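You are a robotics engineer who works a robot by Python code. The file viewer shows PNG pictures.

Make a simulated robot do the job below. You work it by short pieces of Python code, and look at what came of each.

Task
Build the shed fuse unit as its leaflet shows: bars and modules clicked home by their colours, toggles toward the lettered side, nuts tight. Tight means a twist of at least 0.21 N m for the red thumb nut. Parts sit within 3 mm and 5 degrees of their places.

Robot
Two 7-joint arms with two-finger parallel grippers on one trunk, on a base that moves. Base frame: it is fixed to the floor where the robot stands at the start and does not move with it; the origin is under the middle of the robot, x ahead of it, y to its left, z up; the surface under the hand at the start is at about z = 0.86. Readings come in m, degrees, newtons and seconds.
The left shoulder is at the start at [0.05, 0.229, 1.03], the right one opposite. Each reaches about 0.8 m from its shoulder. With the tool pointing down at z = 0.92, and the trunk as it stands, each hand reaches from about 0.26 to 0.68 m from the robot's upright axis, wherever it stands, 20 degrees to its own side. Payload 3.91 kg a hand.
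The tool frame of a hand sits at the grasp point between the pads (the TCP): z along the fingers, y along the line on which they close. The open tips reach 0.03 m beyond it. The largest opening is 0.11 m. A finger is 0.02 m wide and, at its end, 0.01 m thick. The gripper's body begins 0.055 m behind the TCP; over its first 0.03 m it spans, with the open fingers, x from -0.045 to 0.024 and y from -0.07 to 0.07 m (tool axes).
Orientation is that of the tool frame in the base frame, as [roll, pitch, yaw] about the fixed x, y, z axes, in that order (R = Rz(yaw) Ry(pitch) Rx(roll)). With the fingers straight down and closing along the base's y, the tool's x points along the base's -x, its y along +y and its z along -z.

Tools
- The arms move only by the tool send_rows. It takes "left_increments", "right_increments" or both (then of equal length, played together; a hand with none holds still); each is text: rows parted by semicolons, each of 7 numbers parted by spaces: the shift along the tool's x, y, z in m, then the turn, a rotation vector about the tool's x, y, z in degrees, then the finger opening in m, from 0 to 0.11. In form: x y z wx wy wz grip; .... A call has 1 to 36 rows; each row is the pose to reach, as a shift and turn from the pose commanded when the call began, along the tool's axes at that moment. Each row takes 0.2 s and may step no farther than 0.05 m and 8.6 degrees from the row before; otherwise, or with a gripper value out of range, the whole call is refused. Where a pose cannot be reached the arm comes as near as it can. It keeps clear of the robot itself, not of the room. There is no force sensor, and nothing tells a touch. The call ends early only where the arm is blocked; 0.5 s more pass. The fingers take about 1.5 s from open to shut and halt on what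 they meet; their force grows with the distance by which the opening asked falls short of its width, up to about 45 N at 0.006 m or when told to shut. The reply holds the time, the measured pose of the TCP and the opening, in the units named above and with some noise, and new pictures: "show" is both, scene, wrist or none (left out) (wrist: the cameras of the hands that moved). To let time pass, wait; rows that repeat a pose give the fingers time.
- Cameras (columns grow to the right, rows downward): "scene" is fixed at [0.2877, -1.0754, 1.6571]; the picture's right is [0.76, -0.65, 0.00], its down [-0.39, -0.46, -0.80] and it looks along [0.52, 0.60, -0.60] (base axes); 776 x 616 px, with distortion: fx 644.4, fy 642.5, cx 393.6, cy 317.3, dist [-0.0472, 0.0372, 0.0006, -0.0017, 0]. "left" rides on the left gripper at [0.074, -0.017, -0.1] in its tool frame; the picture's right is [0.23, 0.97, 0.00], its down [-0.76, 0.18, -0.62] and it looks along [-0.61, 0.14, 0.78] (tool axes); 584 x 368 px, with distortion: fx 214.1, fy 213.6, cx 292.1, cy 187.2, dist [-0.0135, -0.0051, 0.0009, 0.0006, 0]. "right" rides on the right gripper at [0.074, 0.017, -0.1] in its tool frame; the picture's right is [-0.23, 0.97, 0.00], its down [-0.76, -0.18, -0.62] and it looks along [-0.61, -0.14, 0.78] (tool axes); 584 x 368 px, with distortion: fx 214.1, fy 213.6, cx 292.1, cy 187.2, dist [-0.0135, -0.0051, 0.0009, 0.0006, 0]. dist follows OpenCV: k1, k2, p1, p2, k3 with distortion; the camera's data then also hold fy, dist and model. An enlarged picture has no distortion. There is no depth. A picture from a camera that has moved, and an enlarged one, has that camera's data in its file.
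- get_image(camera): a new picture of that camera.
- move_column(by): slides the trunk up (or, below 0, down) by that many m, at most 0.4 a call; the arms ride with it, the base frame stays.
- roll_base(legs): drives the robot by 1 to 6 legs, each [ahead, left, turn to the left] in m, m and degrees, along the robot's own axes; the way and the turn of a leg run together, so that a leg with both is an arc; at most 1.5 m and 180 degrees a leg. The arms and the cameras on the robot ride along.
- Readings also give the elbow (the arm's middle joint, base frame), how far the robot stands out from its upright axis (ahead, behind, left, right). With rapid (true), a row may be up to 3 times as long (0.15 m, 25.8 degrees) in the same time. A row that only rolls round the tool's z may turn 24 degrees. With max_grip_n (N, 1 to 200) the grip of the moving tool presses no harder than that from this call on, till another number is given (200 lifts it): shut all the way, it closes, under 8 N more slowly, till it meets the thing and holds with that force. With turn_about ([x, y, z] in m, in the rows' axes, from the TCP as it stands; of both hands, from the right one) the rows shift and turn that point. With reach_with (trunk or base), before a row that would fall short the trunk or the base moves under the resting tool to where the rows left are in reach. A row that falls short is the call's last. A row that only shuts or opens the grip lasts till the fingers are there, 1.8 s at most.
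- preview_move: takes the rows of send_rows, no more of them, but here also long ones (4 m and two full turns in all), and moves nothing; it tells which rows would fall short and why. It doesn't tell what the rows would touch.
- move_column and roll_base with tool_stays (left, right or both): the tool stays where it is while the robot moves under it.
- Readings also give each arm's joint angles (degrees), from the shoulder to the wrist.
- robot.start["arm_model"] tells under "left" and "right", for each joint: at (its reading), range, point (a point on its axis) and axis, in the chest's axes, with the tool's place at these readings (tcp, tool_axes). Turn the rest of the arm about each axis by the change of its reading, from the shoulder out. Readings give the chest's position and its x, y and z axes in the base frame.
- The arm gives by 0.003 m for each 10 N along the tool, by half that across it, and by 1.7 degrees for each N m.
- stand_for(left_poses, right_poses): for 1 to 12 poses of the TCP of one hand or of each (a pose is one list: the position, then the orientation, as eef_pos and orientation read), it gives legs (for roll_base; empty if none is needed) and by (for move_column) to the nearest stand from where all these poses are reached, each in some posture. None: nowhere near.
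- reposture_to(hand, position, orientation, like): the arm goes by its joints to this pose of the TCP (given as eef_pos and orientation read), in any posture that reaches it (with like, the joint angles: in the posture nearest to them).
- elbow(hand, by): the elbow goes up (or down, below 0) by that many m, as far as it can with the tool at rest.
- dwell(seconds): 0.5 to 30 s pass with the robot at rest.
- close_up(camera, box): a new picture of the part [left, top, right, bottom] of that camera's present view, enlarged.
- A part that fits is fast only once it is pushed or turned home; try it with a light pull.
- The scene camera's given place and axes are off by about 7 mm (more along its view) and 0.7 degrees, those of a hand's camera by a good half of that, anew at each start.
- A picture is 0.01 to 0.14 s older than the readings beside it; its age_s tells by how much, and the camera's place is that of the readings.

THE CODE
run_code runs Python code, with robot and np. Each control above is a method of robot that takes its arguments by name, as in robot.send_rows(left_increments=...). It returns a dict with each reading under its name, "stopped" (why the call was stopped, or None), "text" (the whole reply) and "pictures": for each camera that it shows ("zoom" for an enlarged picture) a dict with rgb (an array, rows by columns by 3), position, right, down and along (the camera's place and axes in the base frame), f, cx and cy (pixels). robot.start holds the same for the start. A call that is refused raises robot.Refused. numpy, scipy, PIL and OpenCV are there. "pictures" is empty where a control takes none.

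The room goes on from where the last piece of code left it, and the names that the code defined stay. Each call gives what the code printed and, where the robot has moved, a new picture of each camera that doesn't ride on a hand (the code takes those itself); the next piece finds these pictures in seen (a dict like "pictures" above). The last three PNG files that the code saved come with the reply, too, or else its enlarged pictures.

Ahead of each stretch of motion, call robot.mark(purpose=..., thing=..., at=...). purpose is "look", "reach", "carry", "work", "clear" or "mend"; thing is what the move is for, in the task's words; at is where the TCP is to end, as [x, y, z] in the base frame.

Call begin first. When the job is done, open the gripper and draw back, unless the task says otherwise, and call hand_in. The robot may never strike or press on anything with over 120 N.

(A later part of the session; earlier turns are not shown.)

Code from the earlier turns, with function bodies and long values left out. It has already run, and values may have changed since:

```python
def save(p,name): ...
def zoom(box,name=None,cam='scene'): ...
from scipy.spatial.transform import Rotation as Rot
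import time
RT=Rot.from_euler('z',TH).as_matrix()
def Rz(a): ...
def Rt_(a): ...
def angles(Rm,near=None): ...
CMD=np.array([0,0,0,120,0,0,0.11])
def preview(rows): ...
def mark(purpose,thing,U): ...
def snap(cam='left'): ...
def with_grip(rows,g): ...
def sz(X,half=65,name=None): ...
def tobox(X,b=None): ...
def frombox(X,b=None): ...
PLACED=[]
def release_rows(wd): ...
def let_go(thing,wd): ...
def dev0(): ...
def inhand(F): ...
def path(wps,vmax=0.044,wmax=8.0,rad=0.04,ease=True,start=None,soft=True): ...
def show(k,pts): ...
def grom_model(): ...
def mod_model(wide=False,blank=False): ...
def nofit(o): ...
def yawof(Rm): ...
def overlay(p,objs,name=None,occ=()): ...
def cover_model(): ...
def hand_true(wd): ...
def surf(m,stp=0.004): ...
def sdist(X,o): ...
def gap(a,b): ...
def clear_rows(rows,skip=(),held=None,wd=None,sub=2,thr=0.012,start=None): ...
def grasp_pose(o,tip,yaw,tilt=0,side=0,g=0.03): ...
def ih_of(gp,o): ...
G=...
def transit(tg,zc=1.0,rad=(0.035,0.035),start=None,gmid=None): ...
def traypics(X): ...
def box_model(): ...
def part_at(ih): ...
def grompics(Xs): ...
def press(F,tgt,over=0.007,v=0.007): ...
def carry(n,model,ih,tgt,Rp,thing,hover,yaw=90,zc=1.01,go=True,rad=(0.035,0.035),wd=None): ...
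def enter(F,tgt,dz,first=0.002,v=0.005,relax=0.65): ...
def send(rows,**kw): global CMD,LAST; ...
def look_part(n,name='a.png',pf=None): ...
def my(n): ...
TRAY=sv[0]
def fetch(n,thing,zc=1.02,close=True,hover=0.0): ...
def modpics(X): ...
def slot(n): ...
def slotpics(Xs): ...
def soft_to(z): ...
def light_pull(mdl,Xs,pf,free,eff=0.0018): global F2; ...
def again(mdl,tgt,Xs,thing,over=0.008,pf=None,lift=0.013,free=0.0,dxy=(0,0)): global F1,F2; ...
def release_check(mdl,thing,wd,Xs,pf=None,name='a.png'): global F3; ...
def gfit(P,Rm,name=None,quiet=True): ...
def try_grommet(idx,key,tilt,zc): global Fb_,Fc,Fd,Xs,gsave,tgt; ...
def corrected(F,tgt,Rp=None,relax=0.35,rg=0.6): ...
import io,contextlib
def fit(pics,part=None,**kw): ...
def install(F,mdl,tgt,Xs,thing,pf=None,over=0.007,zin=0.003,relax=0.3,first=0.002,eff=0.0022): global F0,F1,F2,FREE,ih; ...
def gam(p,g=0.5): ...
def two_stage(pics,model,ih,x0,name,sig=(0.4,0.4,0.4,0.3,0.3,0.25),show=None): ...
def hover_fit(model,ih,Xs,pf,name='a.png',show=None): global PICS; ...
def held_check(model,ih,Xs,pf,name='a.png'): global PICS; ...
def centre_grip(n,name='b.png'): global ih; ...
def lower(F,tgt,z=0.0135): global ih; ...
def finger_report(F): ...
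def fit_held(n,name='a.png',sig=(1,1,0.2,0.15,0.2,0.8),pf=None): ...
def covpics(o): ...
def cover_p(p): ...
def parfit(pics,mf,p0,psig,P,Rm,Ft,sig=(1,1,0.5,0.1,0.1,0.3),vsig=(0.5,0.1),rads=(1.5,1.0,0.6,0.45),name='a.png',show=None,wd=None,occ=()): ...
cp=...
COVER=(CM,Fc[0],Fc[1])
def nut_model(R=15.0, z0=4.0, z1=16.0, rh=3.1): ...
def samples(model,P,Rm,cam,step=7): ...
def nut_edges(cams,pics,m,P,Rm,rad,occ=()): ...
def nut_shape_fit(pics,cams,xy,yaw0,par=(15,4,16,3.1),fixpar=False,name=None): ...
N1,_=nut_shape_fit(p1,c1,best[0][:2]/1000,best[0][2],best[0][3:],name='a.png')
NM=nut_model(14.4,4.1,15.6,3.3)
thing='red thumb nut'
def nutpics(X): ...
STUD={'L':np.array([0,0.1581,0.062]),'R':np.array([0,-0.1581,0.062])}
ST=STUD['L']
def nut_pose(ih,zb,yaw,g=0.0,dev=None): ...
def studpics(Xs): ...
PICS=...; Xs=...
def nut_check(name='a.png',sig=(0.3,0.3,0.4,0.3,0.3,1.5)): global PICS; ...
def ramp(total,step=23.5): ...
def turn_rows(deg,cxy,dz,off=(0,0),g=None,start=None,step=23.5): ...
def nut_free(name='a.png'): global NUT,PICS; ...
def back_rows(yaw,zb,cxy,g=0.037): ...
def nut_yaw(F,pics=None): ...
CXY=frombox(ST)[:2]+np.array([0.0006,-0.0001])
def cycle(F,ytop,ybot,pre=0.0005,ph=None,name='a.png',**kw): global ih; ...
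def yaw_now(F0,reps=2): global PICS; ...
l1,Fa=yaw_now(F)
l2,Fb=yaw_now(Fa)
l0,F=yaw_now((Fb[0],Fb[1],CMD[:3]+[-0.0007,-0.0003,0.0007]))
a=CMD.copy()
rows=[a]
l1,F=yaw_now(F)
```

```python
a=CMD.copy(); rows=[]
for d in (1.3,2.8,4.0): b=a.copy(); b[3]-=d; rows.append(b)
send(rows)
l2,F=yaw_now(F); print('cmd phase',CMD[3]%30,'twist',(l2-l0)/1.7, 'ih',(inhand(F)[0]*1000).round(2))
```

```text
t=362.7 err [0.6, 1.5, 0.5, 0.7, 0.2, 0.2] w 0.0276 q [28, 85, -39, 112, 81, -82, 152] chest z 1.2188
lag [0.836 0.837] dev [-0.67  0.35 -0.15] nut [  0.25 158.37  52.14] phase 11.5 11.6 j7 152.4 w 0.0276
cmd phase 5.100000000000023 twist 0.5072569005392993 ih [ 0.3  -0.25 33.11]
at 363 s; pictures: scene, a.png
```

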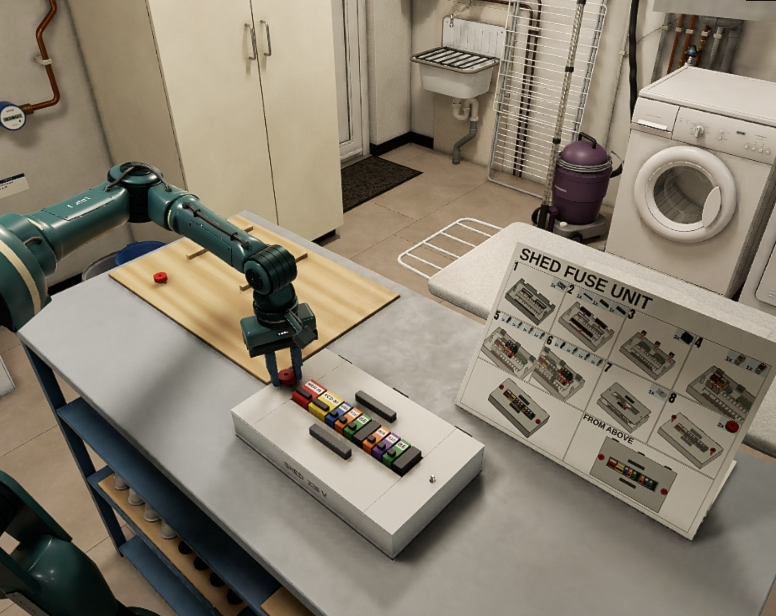

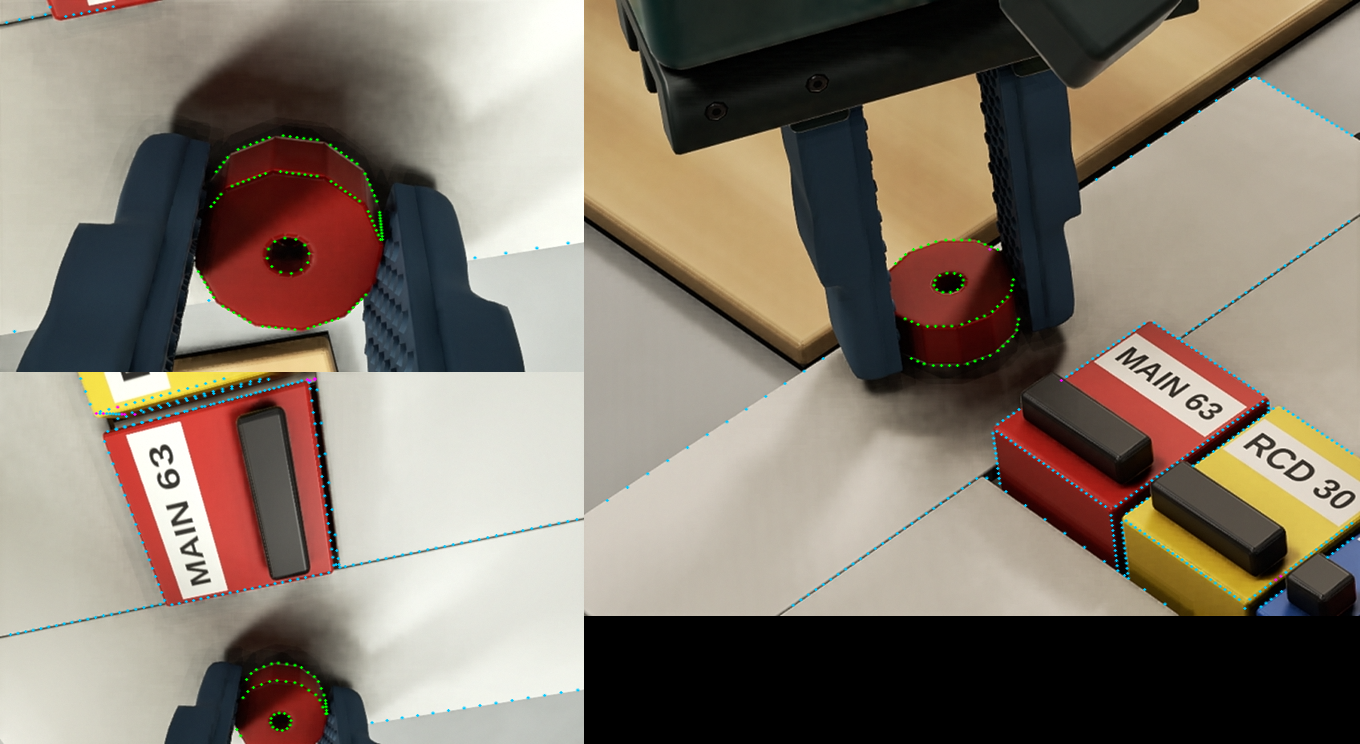

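```python
let_go(thing,0.042); time.sleep(0.3)
l3,F=yaw_now(F); print('twist by spring-back',(l2-l3)/1.7)
NL=sz(frombox(ST),22,'b.png'); NUTL=(NM,F[0],F[1])
```

```text
t=363.3 err [-1.0, 1.1, -0.1, 0.0, 0.0, 0.1] w 0.0425 q [28, 84, -39, 112, 81, -82, 152] chest z 1.2188
lag [0.04  0.039] dev [-1.3   0.45 -1.25] nut [  0.26 158.42  52.15] phase 11.1 11.4 j7 151.7 w 0.0425
twist by spring-back 0.4687921408001263
at 363 s; pictures: scene, a.png, b.png
```

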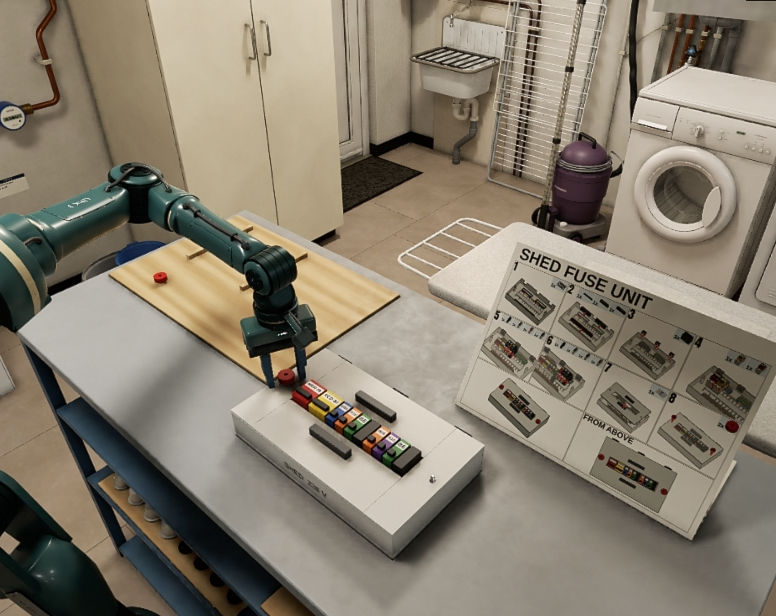

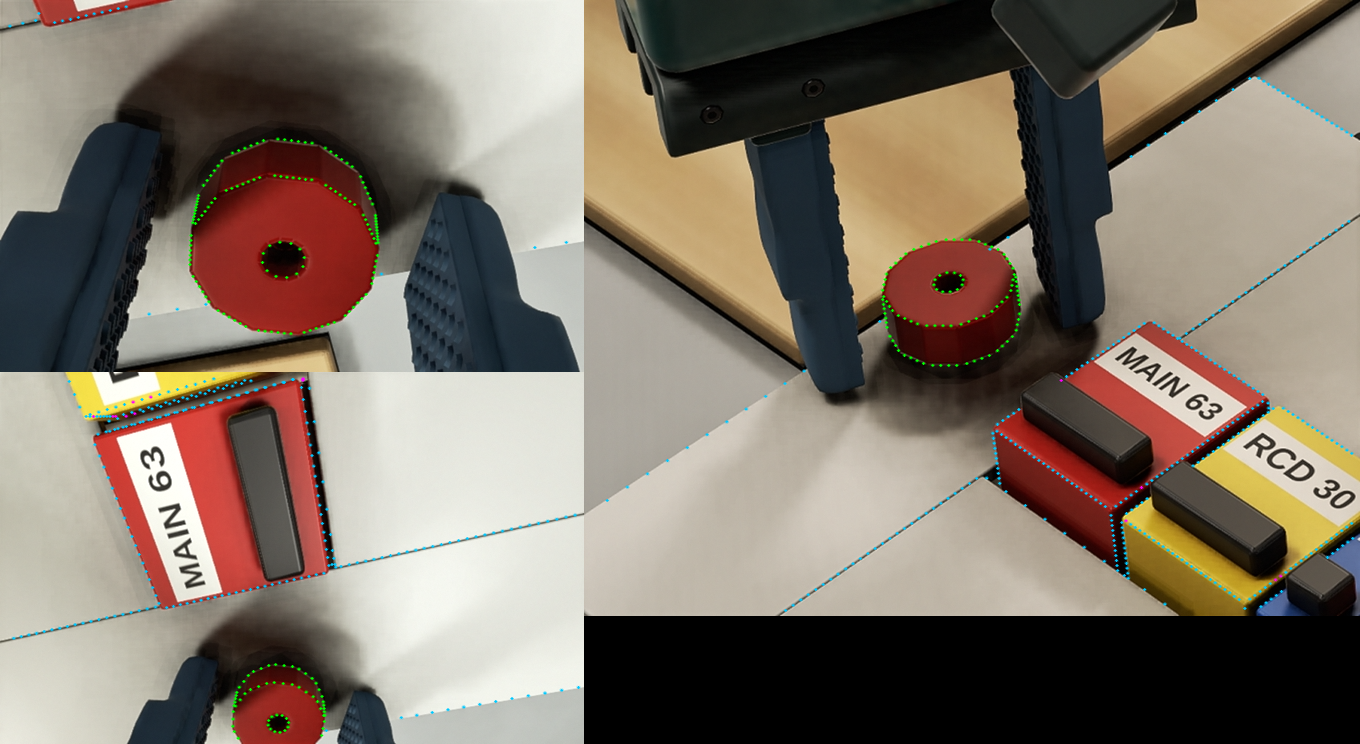

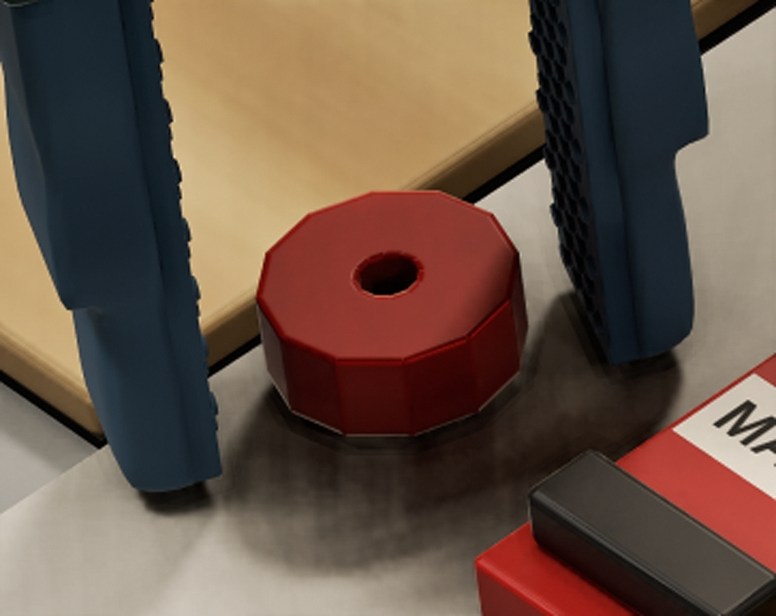

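```python
PLACED.append(NUTL)
n='nut1'; thing='second red thumb nut'
G[n]=grasp_pose(TRAY[n],(0,0,3.3),N1[2]+240,0,0,0.042); print(G[n])
ok=fetch(n,thing,zc=1.0,close=False,hover=0.018)
if ok:
    time.sleep(0.5); o=TRAY[n]; pics=nutpics(o[1]+[0,0,0.012])
    Fp=fit(pics,o,held=False,sig=(0.5,0.5,0.1,0.01,0.01,2),vsig=(1.5,0.1),usebox=False,rads=(2.5,1.5,1,0.6,0.45),x0=dev0()*0.8,static=[],name='a.png')
```

```text
[  0.6771   0.079    0.9016 245.7315   0.       0.       0.042 ]
18 every row is in reach {('hand', 'p16'): (0.012, 0), ('hand', 'p17'): (0.0067, 0), ('hand', 'nut1'): (0.0095, 17)}
t=367.3 err [0.8, 1.7, -0.8, -0.1, -0.2, 0.0] w 0.0425 q [71, 129, -117, 71, 120, -56, 56] chest z 1.2172
  0P:128/0.06 1P:62/0.14 2P:76/0.09 | tool dev mm [1.1  0.11 0.56] deg [ 0.   -0.01  0.  ]  | part [0.6776 0.0793 0.8683] rpy [-0.    0.    4.55]
at 367 s; pictures: scene, a.png
```

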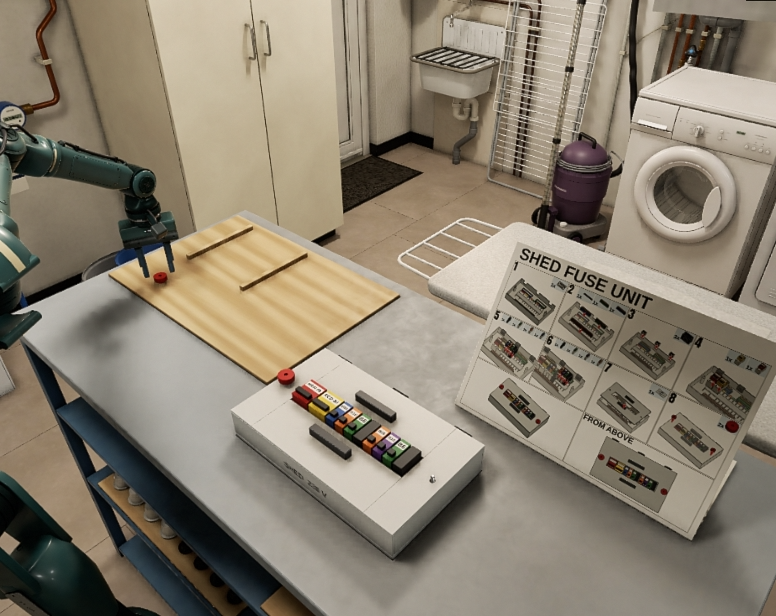

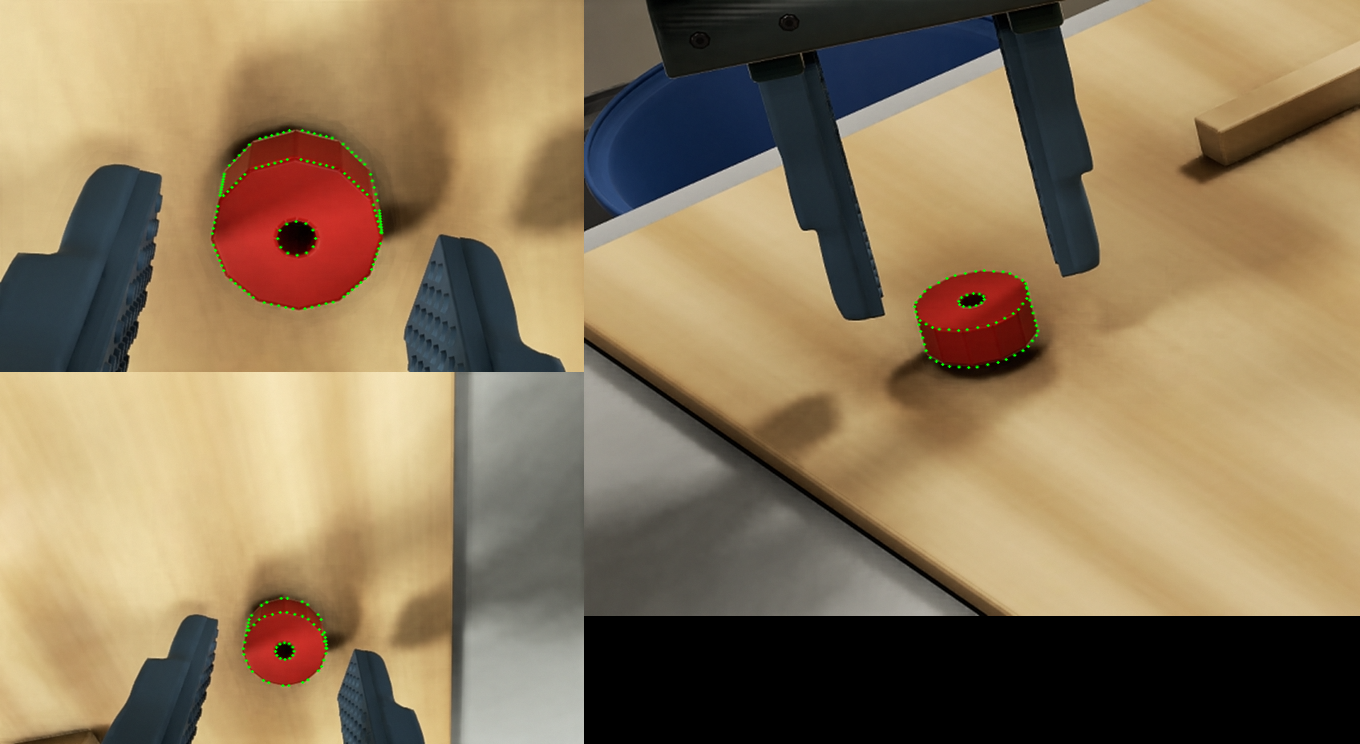

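```python
o=(NM,Fp[0],Fp[1]); TRAY[n]=o
gp=grasp_pose(o,(0,0,3.3),yawof(o[2])+240.3,0,0,CMD[6]); dv=Fp[2]-CMD[:3]; gp[:3]-=0.6*dv+0.4*np.array([-0.0004,-0.0001,0.0008]); print('shift',((gp[:3]-CMD[:3])*1000).round(2))
send(with_grip(path([gp],vmax=0.018),0.0),max_grip_n=25)
time.sleep(0.3); pics=nutpics(o[1]+[0,0,0.012])
Fp=fit(pics,o,held=False,sig=(0.8,0.8,0.1,0.1,0.1,2),vsig=(1.5,0.1),usebox=False,rads=(2.5,1.5,1,0.6,0.45),x0=dev0()*0.8,static=[],name='a.png')
ih=inhand(Fp); print('in hand',(ih[0]*1000).round(2),Rot.from_matrix(ih[1]).as_euler('xyz',degrees=True).round(2))
ST=STUD['R']; DEV=np.array([-0.0004,-0.0008,0.0002])
for y0 in (258,266,272,278):
    hv=nut_pose(ih,0.066,y0); rows=transit(hv,1.005,(0.035,0.022)); lo=hv.copy(); lo[2]-=0.014
    r1=turn_rows(-330,lo[:2],0,start=lo)
    print(y0,len(rows),preview(np.vstack([rows[1::2],hv,lo,r1])))
```

```text
shift [ -0.04   0.23 -18.64]
t=369.5 err [0.7, 1.8, 1.0, 0.1, -0.1, -0.0] w 0.0267 q [74, 128, -121, 70, 119, -54, 55] chest z 1.2172
  0P:93/0.06 1P:51/0.11 2P:51/0.11 | tool dev mm [-0.27  1.09  0.63] deg [ 0.01 -0.01 -0.  ]  | part [0.6768 0.0798 0.8683] rpy [-0.02  0.02  5.09]
in hand [ 0.54 -0.21 33.27] [ 179.97   -0.02 -120.24]
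258 25 left hand would fall short: row 30 (row 30: joint 7 at its end (1 is at the shoulder); short by 0.001 m and 5.0 degrees; another posture of the arm reaches the last pose; with reach_with the robot looks for a place from which the rows are in reach)
266 25 every row is in reach
272 25 every row is in reach
278 25 every row is in reach
at 370 s; pictures: scene, a.png
```

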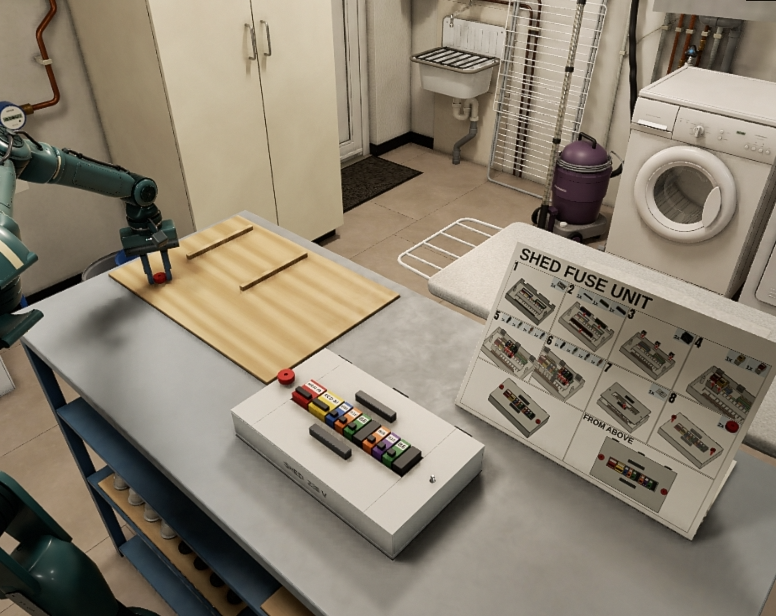

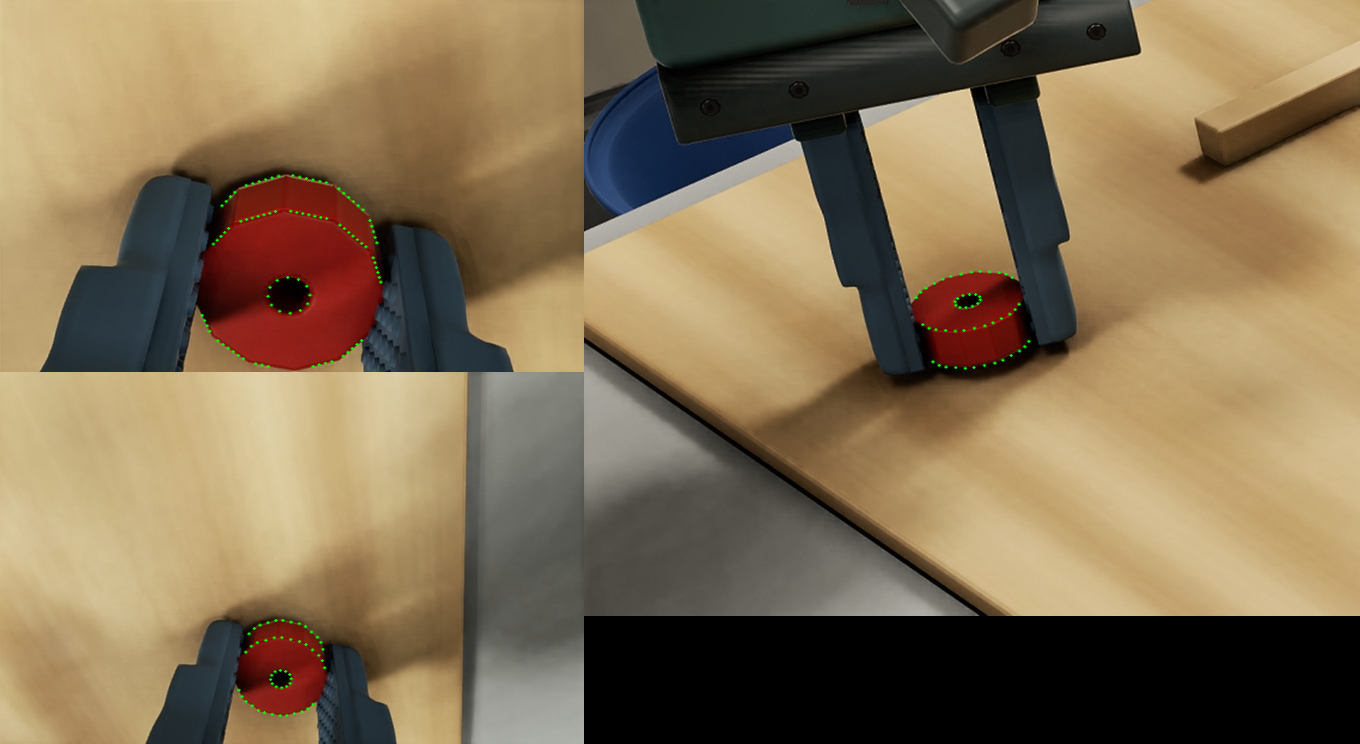

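```python
TRAY.pop(n,None)
hv=nut_pose(ih,0.066,271.0); u1=CMD.copy(); u1[2]=1.005; u2=hv.copy(); u2[2]=1.005; u2[3]=267
um=u1+(u2-u1)*0.84; um[3]=250
rows=path([u1,um,u2,hv],rad=[0.04,0.02,0.022]); pv=preview(rows); cl=clear_rows(rows,held=(NM,ih),wd=0.0276,thr=0.025); print(hv,len(rows),pv,cl)
if 'every row' in pv and min([v[0] for v in cl.values()]+[1])>0.002:
    mark('carry',thing,nut_pose(ih,0.0565,271.0)); send(rows)
    Xs=frombox(ST)+[0,0.012,0.003]; time.sleep(0.6); PICS=studpics(Xs); save(snap(),'b.png')
    F=two_stage(PICS,NM,ih,dev0()*0.7+[0,-0.0007,0],'a.png',sig=(0.3,0.3,0.3,0.2,0.2,1.0)); print(LAST["left joints allow a turn about the tool's z of"])
```

```text
[  0.6169  -0.7449   0.9675 271.       0.       0.       0.    ] 25 every row is in reach {('hand', 'box'): (0.0132, 24), ('part', 'box'): (0.004, 24), ('part', 'p16'): (0.0142, 24), ('hand', 'p16'): (0.0175, 24)}
t=374.9 err [1.2, 1.4, -0.5, -0.1, -0.3, 0.2] w 0.0271 q [72, 18, -47, 36, 50, -96, 162] chest z 1.2177
  0P:98/0.12 1P:40/0.24 2P:30/0.17 3P:4/0.18 4P:50/0.09 | tool dev mm [-0.27 -1.49  0.1 ] deg [ 0.06  0.25 -0.01]  | part in box mm [  -0.   -158.74   66.07] rpy [ 0.25  0.18 31.09]
[330.0, -10.0]
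at 375 s; pictures: scene, b.png, a.png
```

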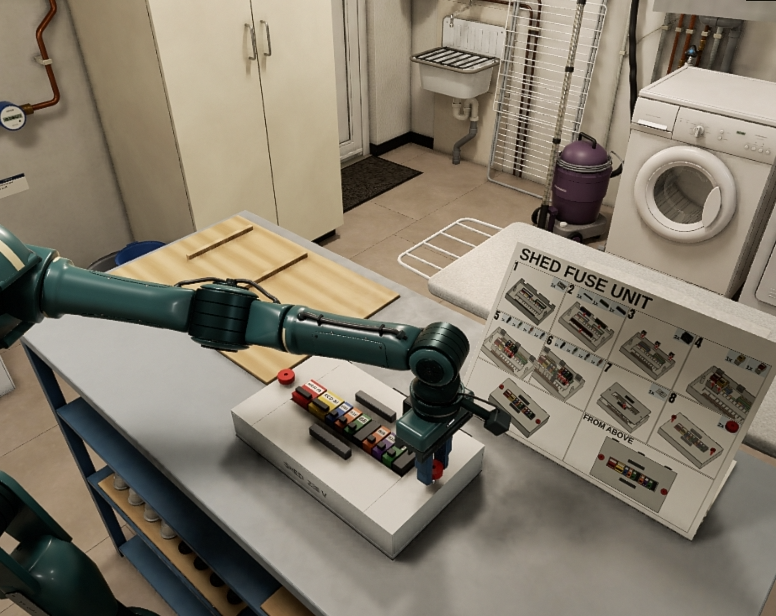

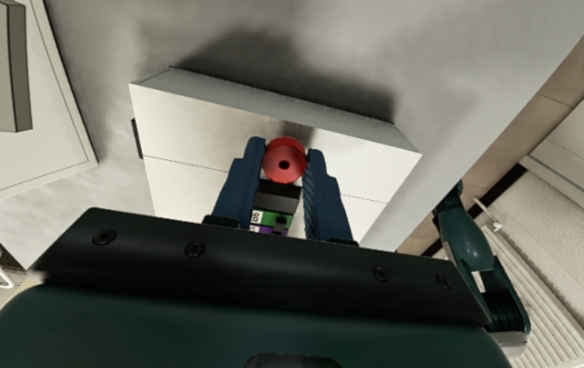

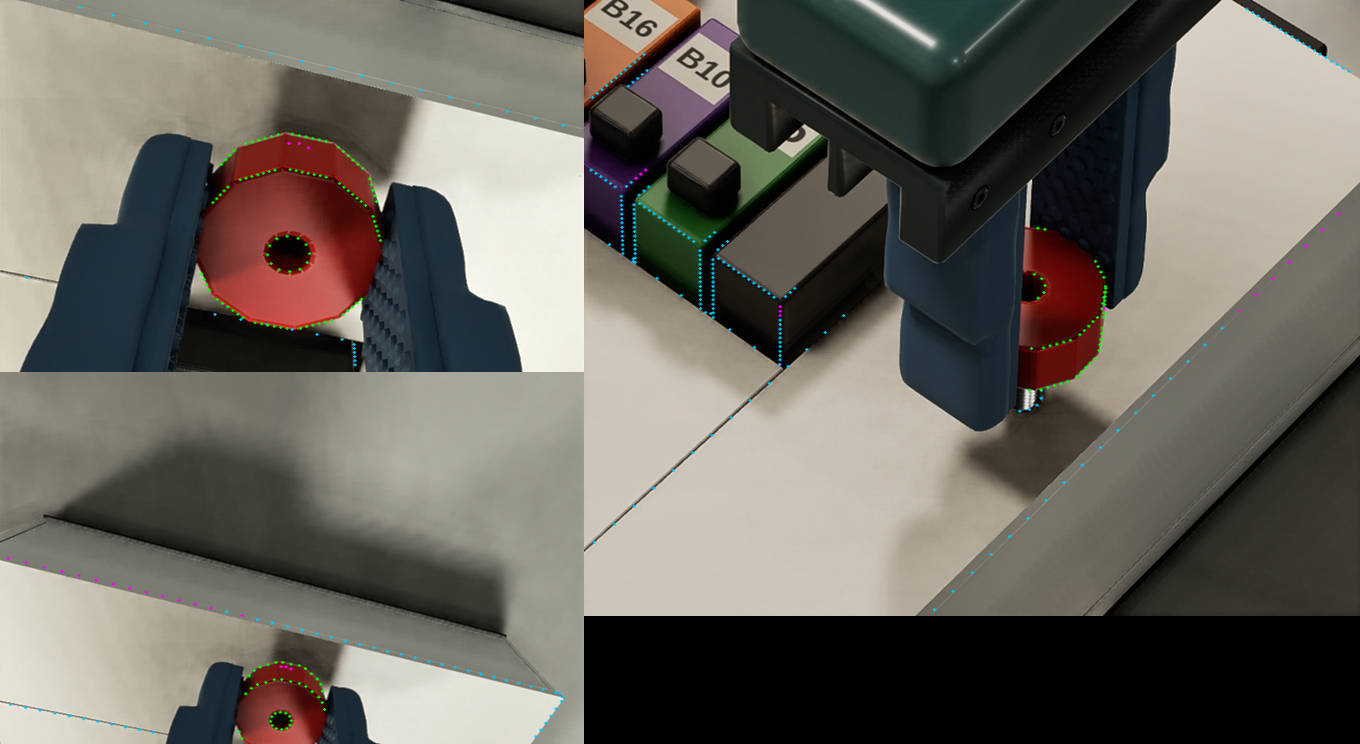

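```python
CM2=cover_p(cp)
for c in CM2['C'][:4]: c['inner']=1.0; c['fit']=0.8
i=[k for k,o in enumerate(PLACED) if o is COVER][0]; COVER=(CM2,COVER[1],COVER[2]); PLACED[i]=COVER
def studpics(Xs):
    w=snap(); return [zoom([215,105,355,193],None,'left'),zoom([200,140,370,247],None,'left'),zoom([60,40,290,185],None,'left'),zoom([290,70,520,215],None,'left'),sz(Xs,50)]
PICS=studpics(Xs); F=two_stage(PICS,NM,ih,F[2]-CMD[:3],'a.png',sig=(0.3,0.3,0.3,0.2,0.2,1.0)); print((inhand(F)[0]*1000).round(2))
```

```text
0P:99/0.07 1P:69/0.08 2P:33/0.14 3P:18/0.12 4P:50/0.09 | tool dev mm [-0.35 -1.43  0.27] deg [ 0.09  0.28 -0.05]  | part in box mm [  -0.17 -158.8    66.33] rpy [ 0.32  0.14 30.91]
[ 0.66 -0.15 33.01]
at 375 s; pictures: a.png
```

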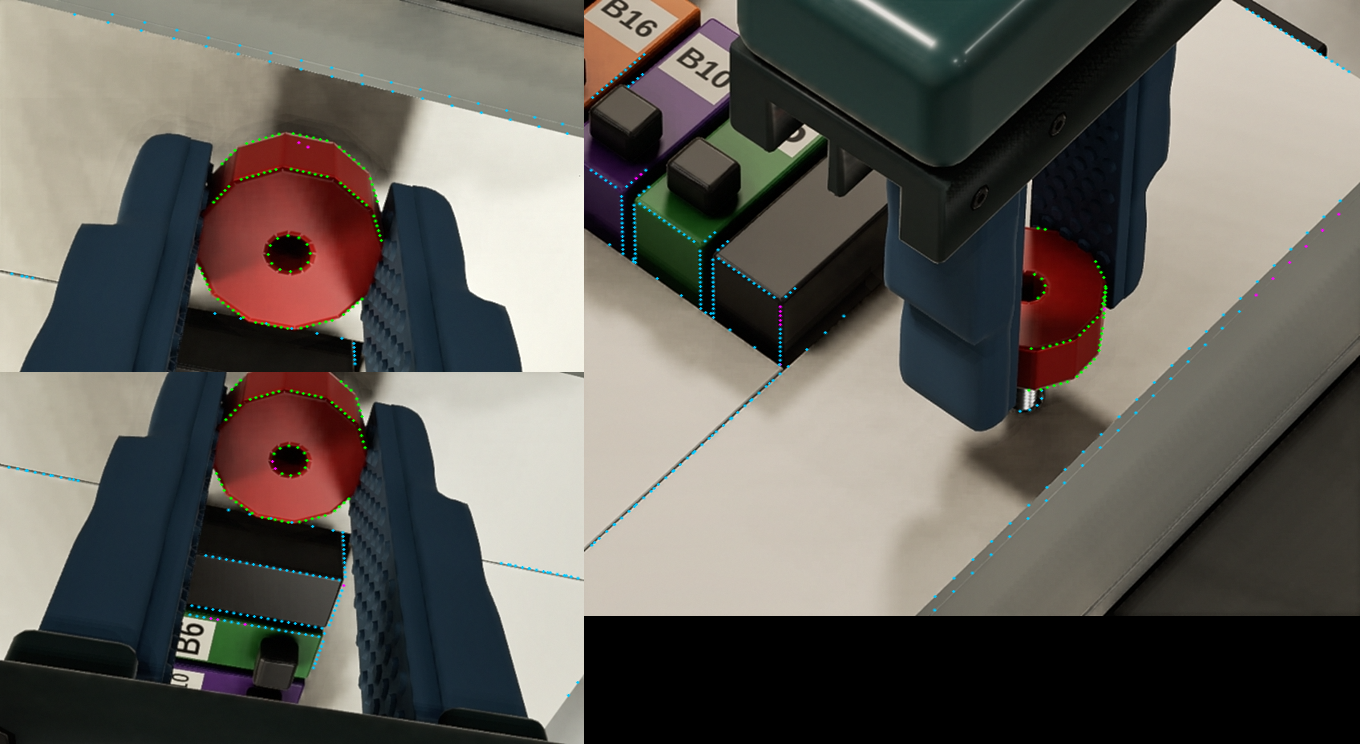

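```python
ih=inhand(F); a=CMD.copy(); a[:2]+=[0.0001,0.00055]; b=a.copy(); a[2]-=0.0012; b[2]-=tobox(F[0])[2]-0.0588
mark('work',thing,nut_pose(ih,0.0565,271.0))
send(path([a,b],vmax=0.0022,rad=0.0007)); time.sleep(0.3); F=nut_check()
```

```text
t=376.2 err [1.5, 1.8, -1.3, -0.1, -0.2, 0.2] w 0.0271 q [71, 17, -47, 36, 49, -95, 161] chest z 1.2176
  0P:98/0.05 1P:69/0.05 2P:33/0.06 3P:18/0.05 4P:51/0.08 | tool dev mm [-0.33 -1.3  -0.2 ] deg [ 0.28  0.08 -0.01]  | part in box mm [   0.13 -158.24   58.48] rpy [ 0.29 -0.01 31.11]
at 376 s; pictures: scene, a.png
```

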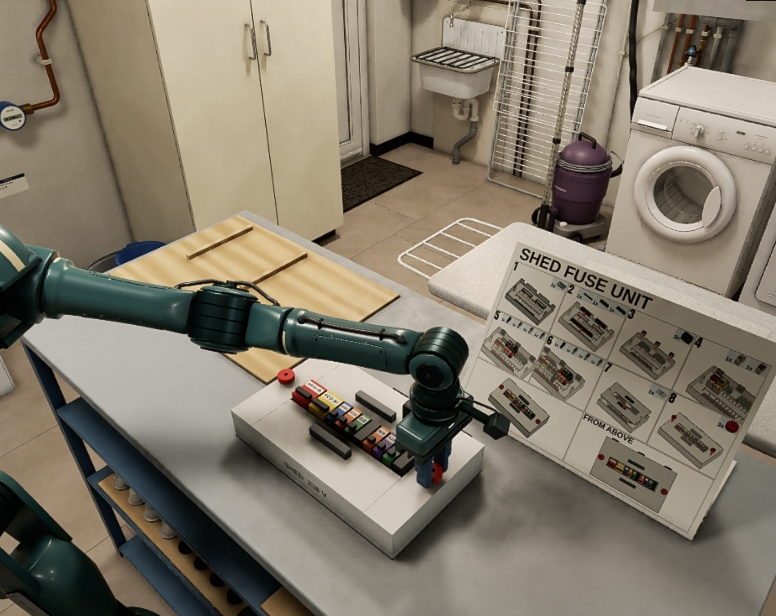

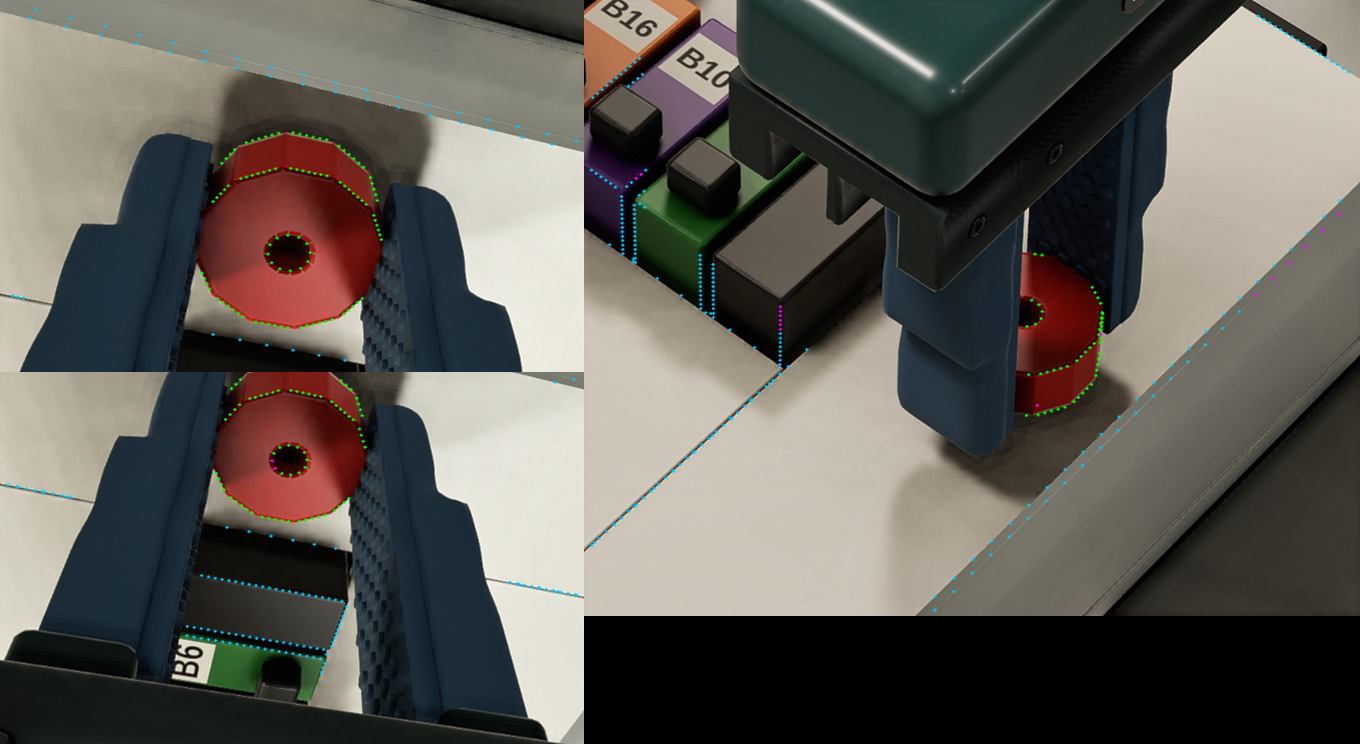

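```python
ih=inhand(F); off=np.array([ih[0][0]+0.0001,-0.0001]); print(ih[0]*1000)
CXY=CMD[:2]+((RT.T@Rt_(CMD[3:6]))@np.r_[off,0])[:2]; print((CXY-frombox(ST)[:2])*1000)
b=CMD.copy(); b[2]-=0.0035; r0=path([b],vmax=0.002)
r1=turn_rows(-328,CXY,-0.0009,off=off,start=r0[-1]); rows=np.vstack([r0,r1]); pv=preview(rows); print(len(rows),pv); assert 'every row' in pv
mark('work',thing,rows[-1]); send(rows); time.sleep(0.2)
F=nut_check(sig=(0.8,0.4,0.8,0.3,0.3,3)); ih=inhand(F); print('ih',(ih[0]*1000).round(2),nut_yaw(F),CMD[3]%30,LAST["left joints allow a turn about the tool's z of"])
```

```text
[ 0.8917 -0.1969 32.8615]
[0.4025 0.8999]
20 every row is in reach
t=380.6 err [0.4, 2.1, 0.1, -0.1, 0.1, 0.1] w 0.0266 q [77, 21, -69, 37, 69, -89, -163] chest z 1.2175
  0P:97/0.04 1P:65/0.03 2P:30/0.09 3P:19/0.07 4P:4/0.17 | tool dev mm [-0.88 -1.01  1.45] deg [-0.01 -0.02  0.05]  | part in box mm [  -0.22 -158.49   55.57] rpy [ 0.05  0.07 68.36]
ih [ 1.36 -0.16 33.02] (np.float64(9.26029490428872), np.float64(0.19330265301525615), 215) 3.0 [10.0, -340.0]
at 381 s; pictures: scene, a.png
```

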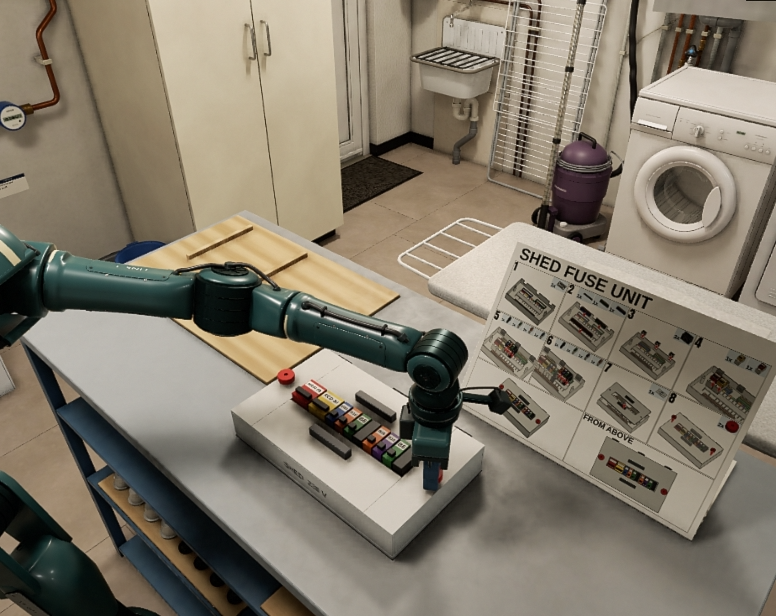

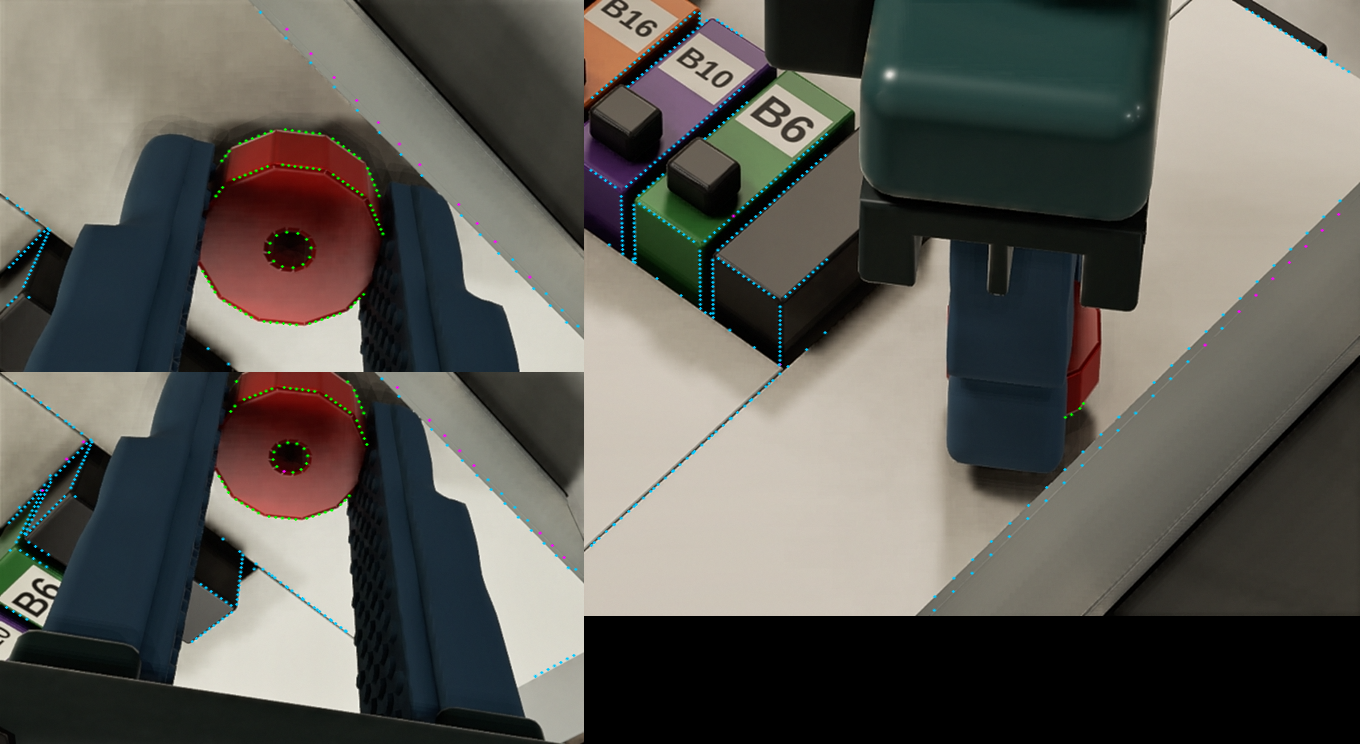

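```python
CXY=frombox(ST)[:2]+np.array([0.0006,0.0009]); LOG=[]
def phase(F):
    a=nut_yaw(F)[0]; return (a+0.5*((yawof(F[1])-a+15)%30-15))%30
def cycle(F,ytop,ybot,pre=0.0005,tol=6.5,name='a.png',**kw):
    global ih
    zb=tobox(F[0])[2]; ph=phase(F)
    y0=ph+30*np.floor((ytop+tol-ph)/30); y0=min(y0,ytop)
    r0=with_grip(back_rows(y0,zb-0.0002,CXY),0.0); deg=ybot-y0
    r1=turn_rows(deg,CXY,deg/360*0.0009-pre,off=(0,-0.0001),start=r0[-1]); rows=np.vstack([r0,r1])
    pv=preview(rows); print('phase %.1f from %.1f by %.1f'%(ph,y0,deg),len(rows),pv); assert 'every row' in pv
    mark('work',thing,rows[-1]); send(rows,**kw); time.sleep(0.2)
    return after_turn(zb+deg/360*0.0009,ph+deg,name,deg)
def after_turn(z,ph,name='a.png',deg=0):
    global PICS; PICS=studpics(Xs); P=frombox([ST[0],ST[1]-0.0002,z]); best=None
    x0=np.r_[dev0()[:2]*0.5+[-0.0003,-0.0008],dev0()[2]*0.7+0.0005]
    for k in range(2):
        with contextlib.redirect_stdout(io.StringIO()):
            Fq=fit(PICS,(NM,P,Rz(np.radians(ph))),held=False,sig=(0.15,0.15,0.6,0.1,0.1,5),vsig=(1.5,0.4),rads=(2.5,1.5,1,0.6,0.45),x0=x0,name=name)
        ph=nut_yaw(Fq)[0]; x0=Fq[2]-CMD[:3]
    lag=angles(RT@Fq[3],CMD[3])[0]-CMD[3]
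    print('  nut',(tobox(Fq[0])*1000).round(2),'dev',((Fq[2]-CMD[:3])*1000).round(2),'ih',(inhand(Fq)[0]*1000).round(2),'phase %.1f / %.1f hand %.1f'%(ph,yawof(Fq[1])%30,CMD[3]%30),'lag %.2f'%lag,'j7',LAST['left_joint angles'][6])
    LOG.append((deg,tobox(Fq[0])[2],lag)); return Fq
F=after_turn(0.0556,9)
for k in range(3):
    z0=tobox(F[0])[2]; F=cycle(F,274,-58); dz=z0-tobox(F[0])[2]
    if not 0.0004<dz<0.0014 or LOG[-1][2]>0.45 or tobox(F[0])[2]<0.0533: break
```

```text
nut [  -0.12 -158.46   55.54] dev [-0.84 -0.99  1.37] ih [ 1.39 -0.21 32.98] phase 9.3 / 9.3 hand 3.0 lag 0.07 j7 -162.9
phase 9.3 from 274.0 by -332.0 34 every row is in reach
t=390.0 err [0.7, 1.3, -0.0, -0.2, -0.1, -0.0] w 0.0277 q [77, 21, -70, 35, 71, -89, -165] chest z 1.2172
  nut [  -0.12 -158.46   54.59] dev [-0.82 -1.24 -0.43] ih [ 0.16 -0.22 31.79] phase 7.1 / 7.3 hand 2.0 lag -0.17 j7 -164.6
phase 7.2 from 274.0 by -332.0 34 every row is in reach
t=398.5 err [0.3, 3.1, 1.3, -0.5, 0.1, 0.1] w 0.0272 q [77, 21, -71, 36, 72, -88, -164] chest z 1.2205
  nut [  -0.09 -158.45   53.58] dev [-0.97 -1.    2.35] ih [ 0.32 -0.22 34.63] phase 4.4 / 4.6 hand 2.0 lag -0.38 j7 -164.5
phase 4.5 from 274.0 by -332.0 34 every row is in reach
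t=407.4 err [-1.5, 1.9, 2.5, -0.2, -0.1, 0.1] w 0.0256 q [76, 21, -68, 36, 69, -89, -164] chest z 1.2183
  nut [  -0.13 -158.45   52.74] dev [-1.19 -0.73  1.81] ih [ 0.71 -0.19 33.92] phase 8.2 / 8.3 hand 2.0 lag -0.16 j7 -164.5
at 407 s; pictures: scene, a.png
```

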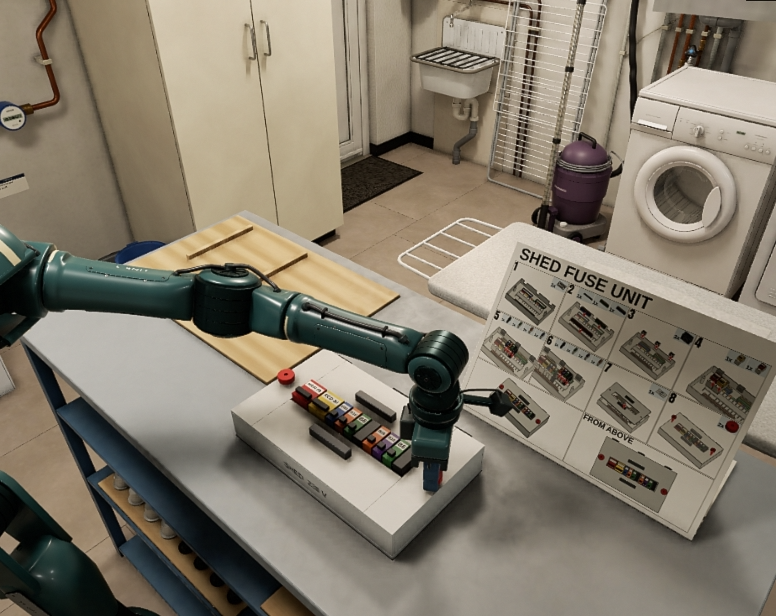

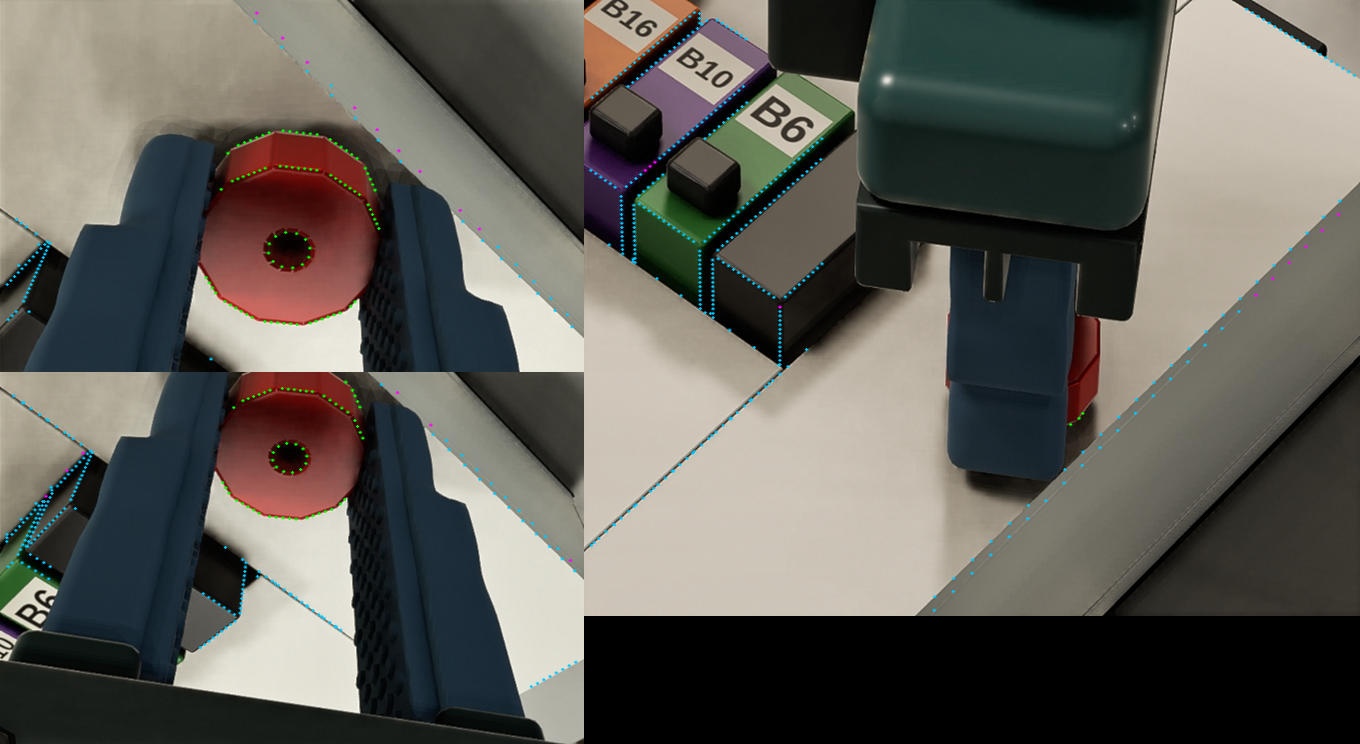

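```python
zb=tobox(F[0])[2]; ph=phase(F); y0=274.0
r0=with_grip(back_rows(y0,zb-0.0002,CXY),0.0); r1=turn_rows(-130,CXY,-0.0005,off=(0,-0.0001),start=r0[-1]); rows=np.vstack([r0,r1])
pv=preview(rows); print(len(rows),pv); assert 'every row' in pv
mark('work',thing,rows[-1]); send(rows,max_grip_n=30); time.sleep(0.2)
F=after_turn(zb-0.00036,ph-130,deg=-130)
def rel(F): return (phase(F)-CMD[3]+8)%30-8
print('rel',rel(F))
```

```text
25 every row is in reach
t=414.1 err [-0.1, -0.3, 1.5, -0.1, -0.1, 0.0] w 0.0279 q [74, 19, -59, 36, 60, -92, 36] chest z 1.2178
  nut [   0.1  -158.38   51.97] dev [ 0.29 -1.78  0.4 ] ih [ 0.94 -0.29 33.28] phase 28.9 / 29.3 hand 24.0 lag 0.20 j7 36.3
rel 5.066648173151918
at 414 s; pictures: scene, a.png
```

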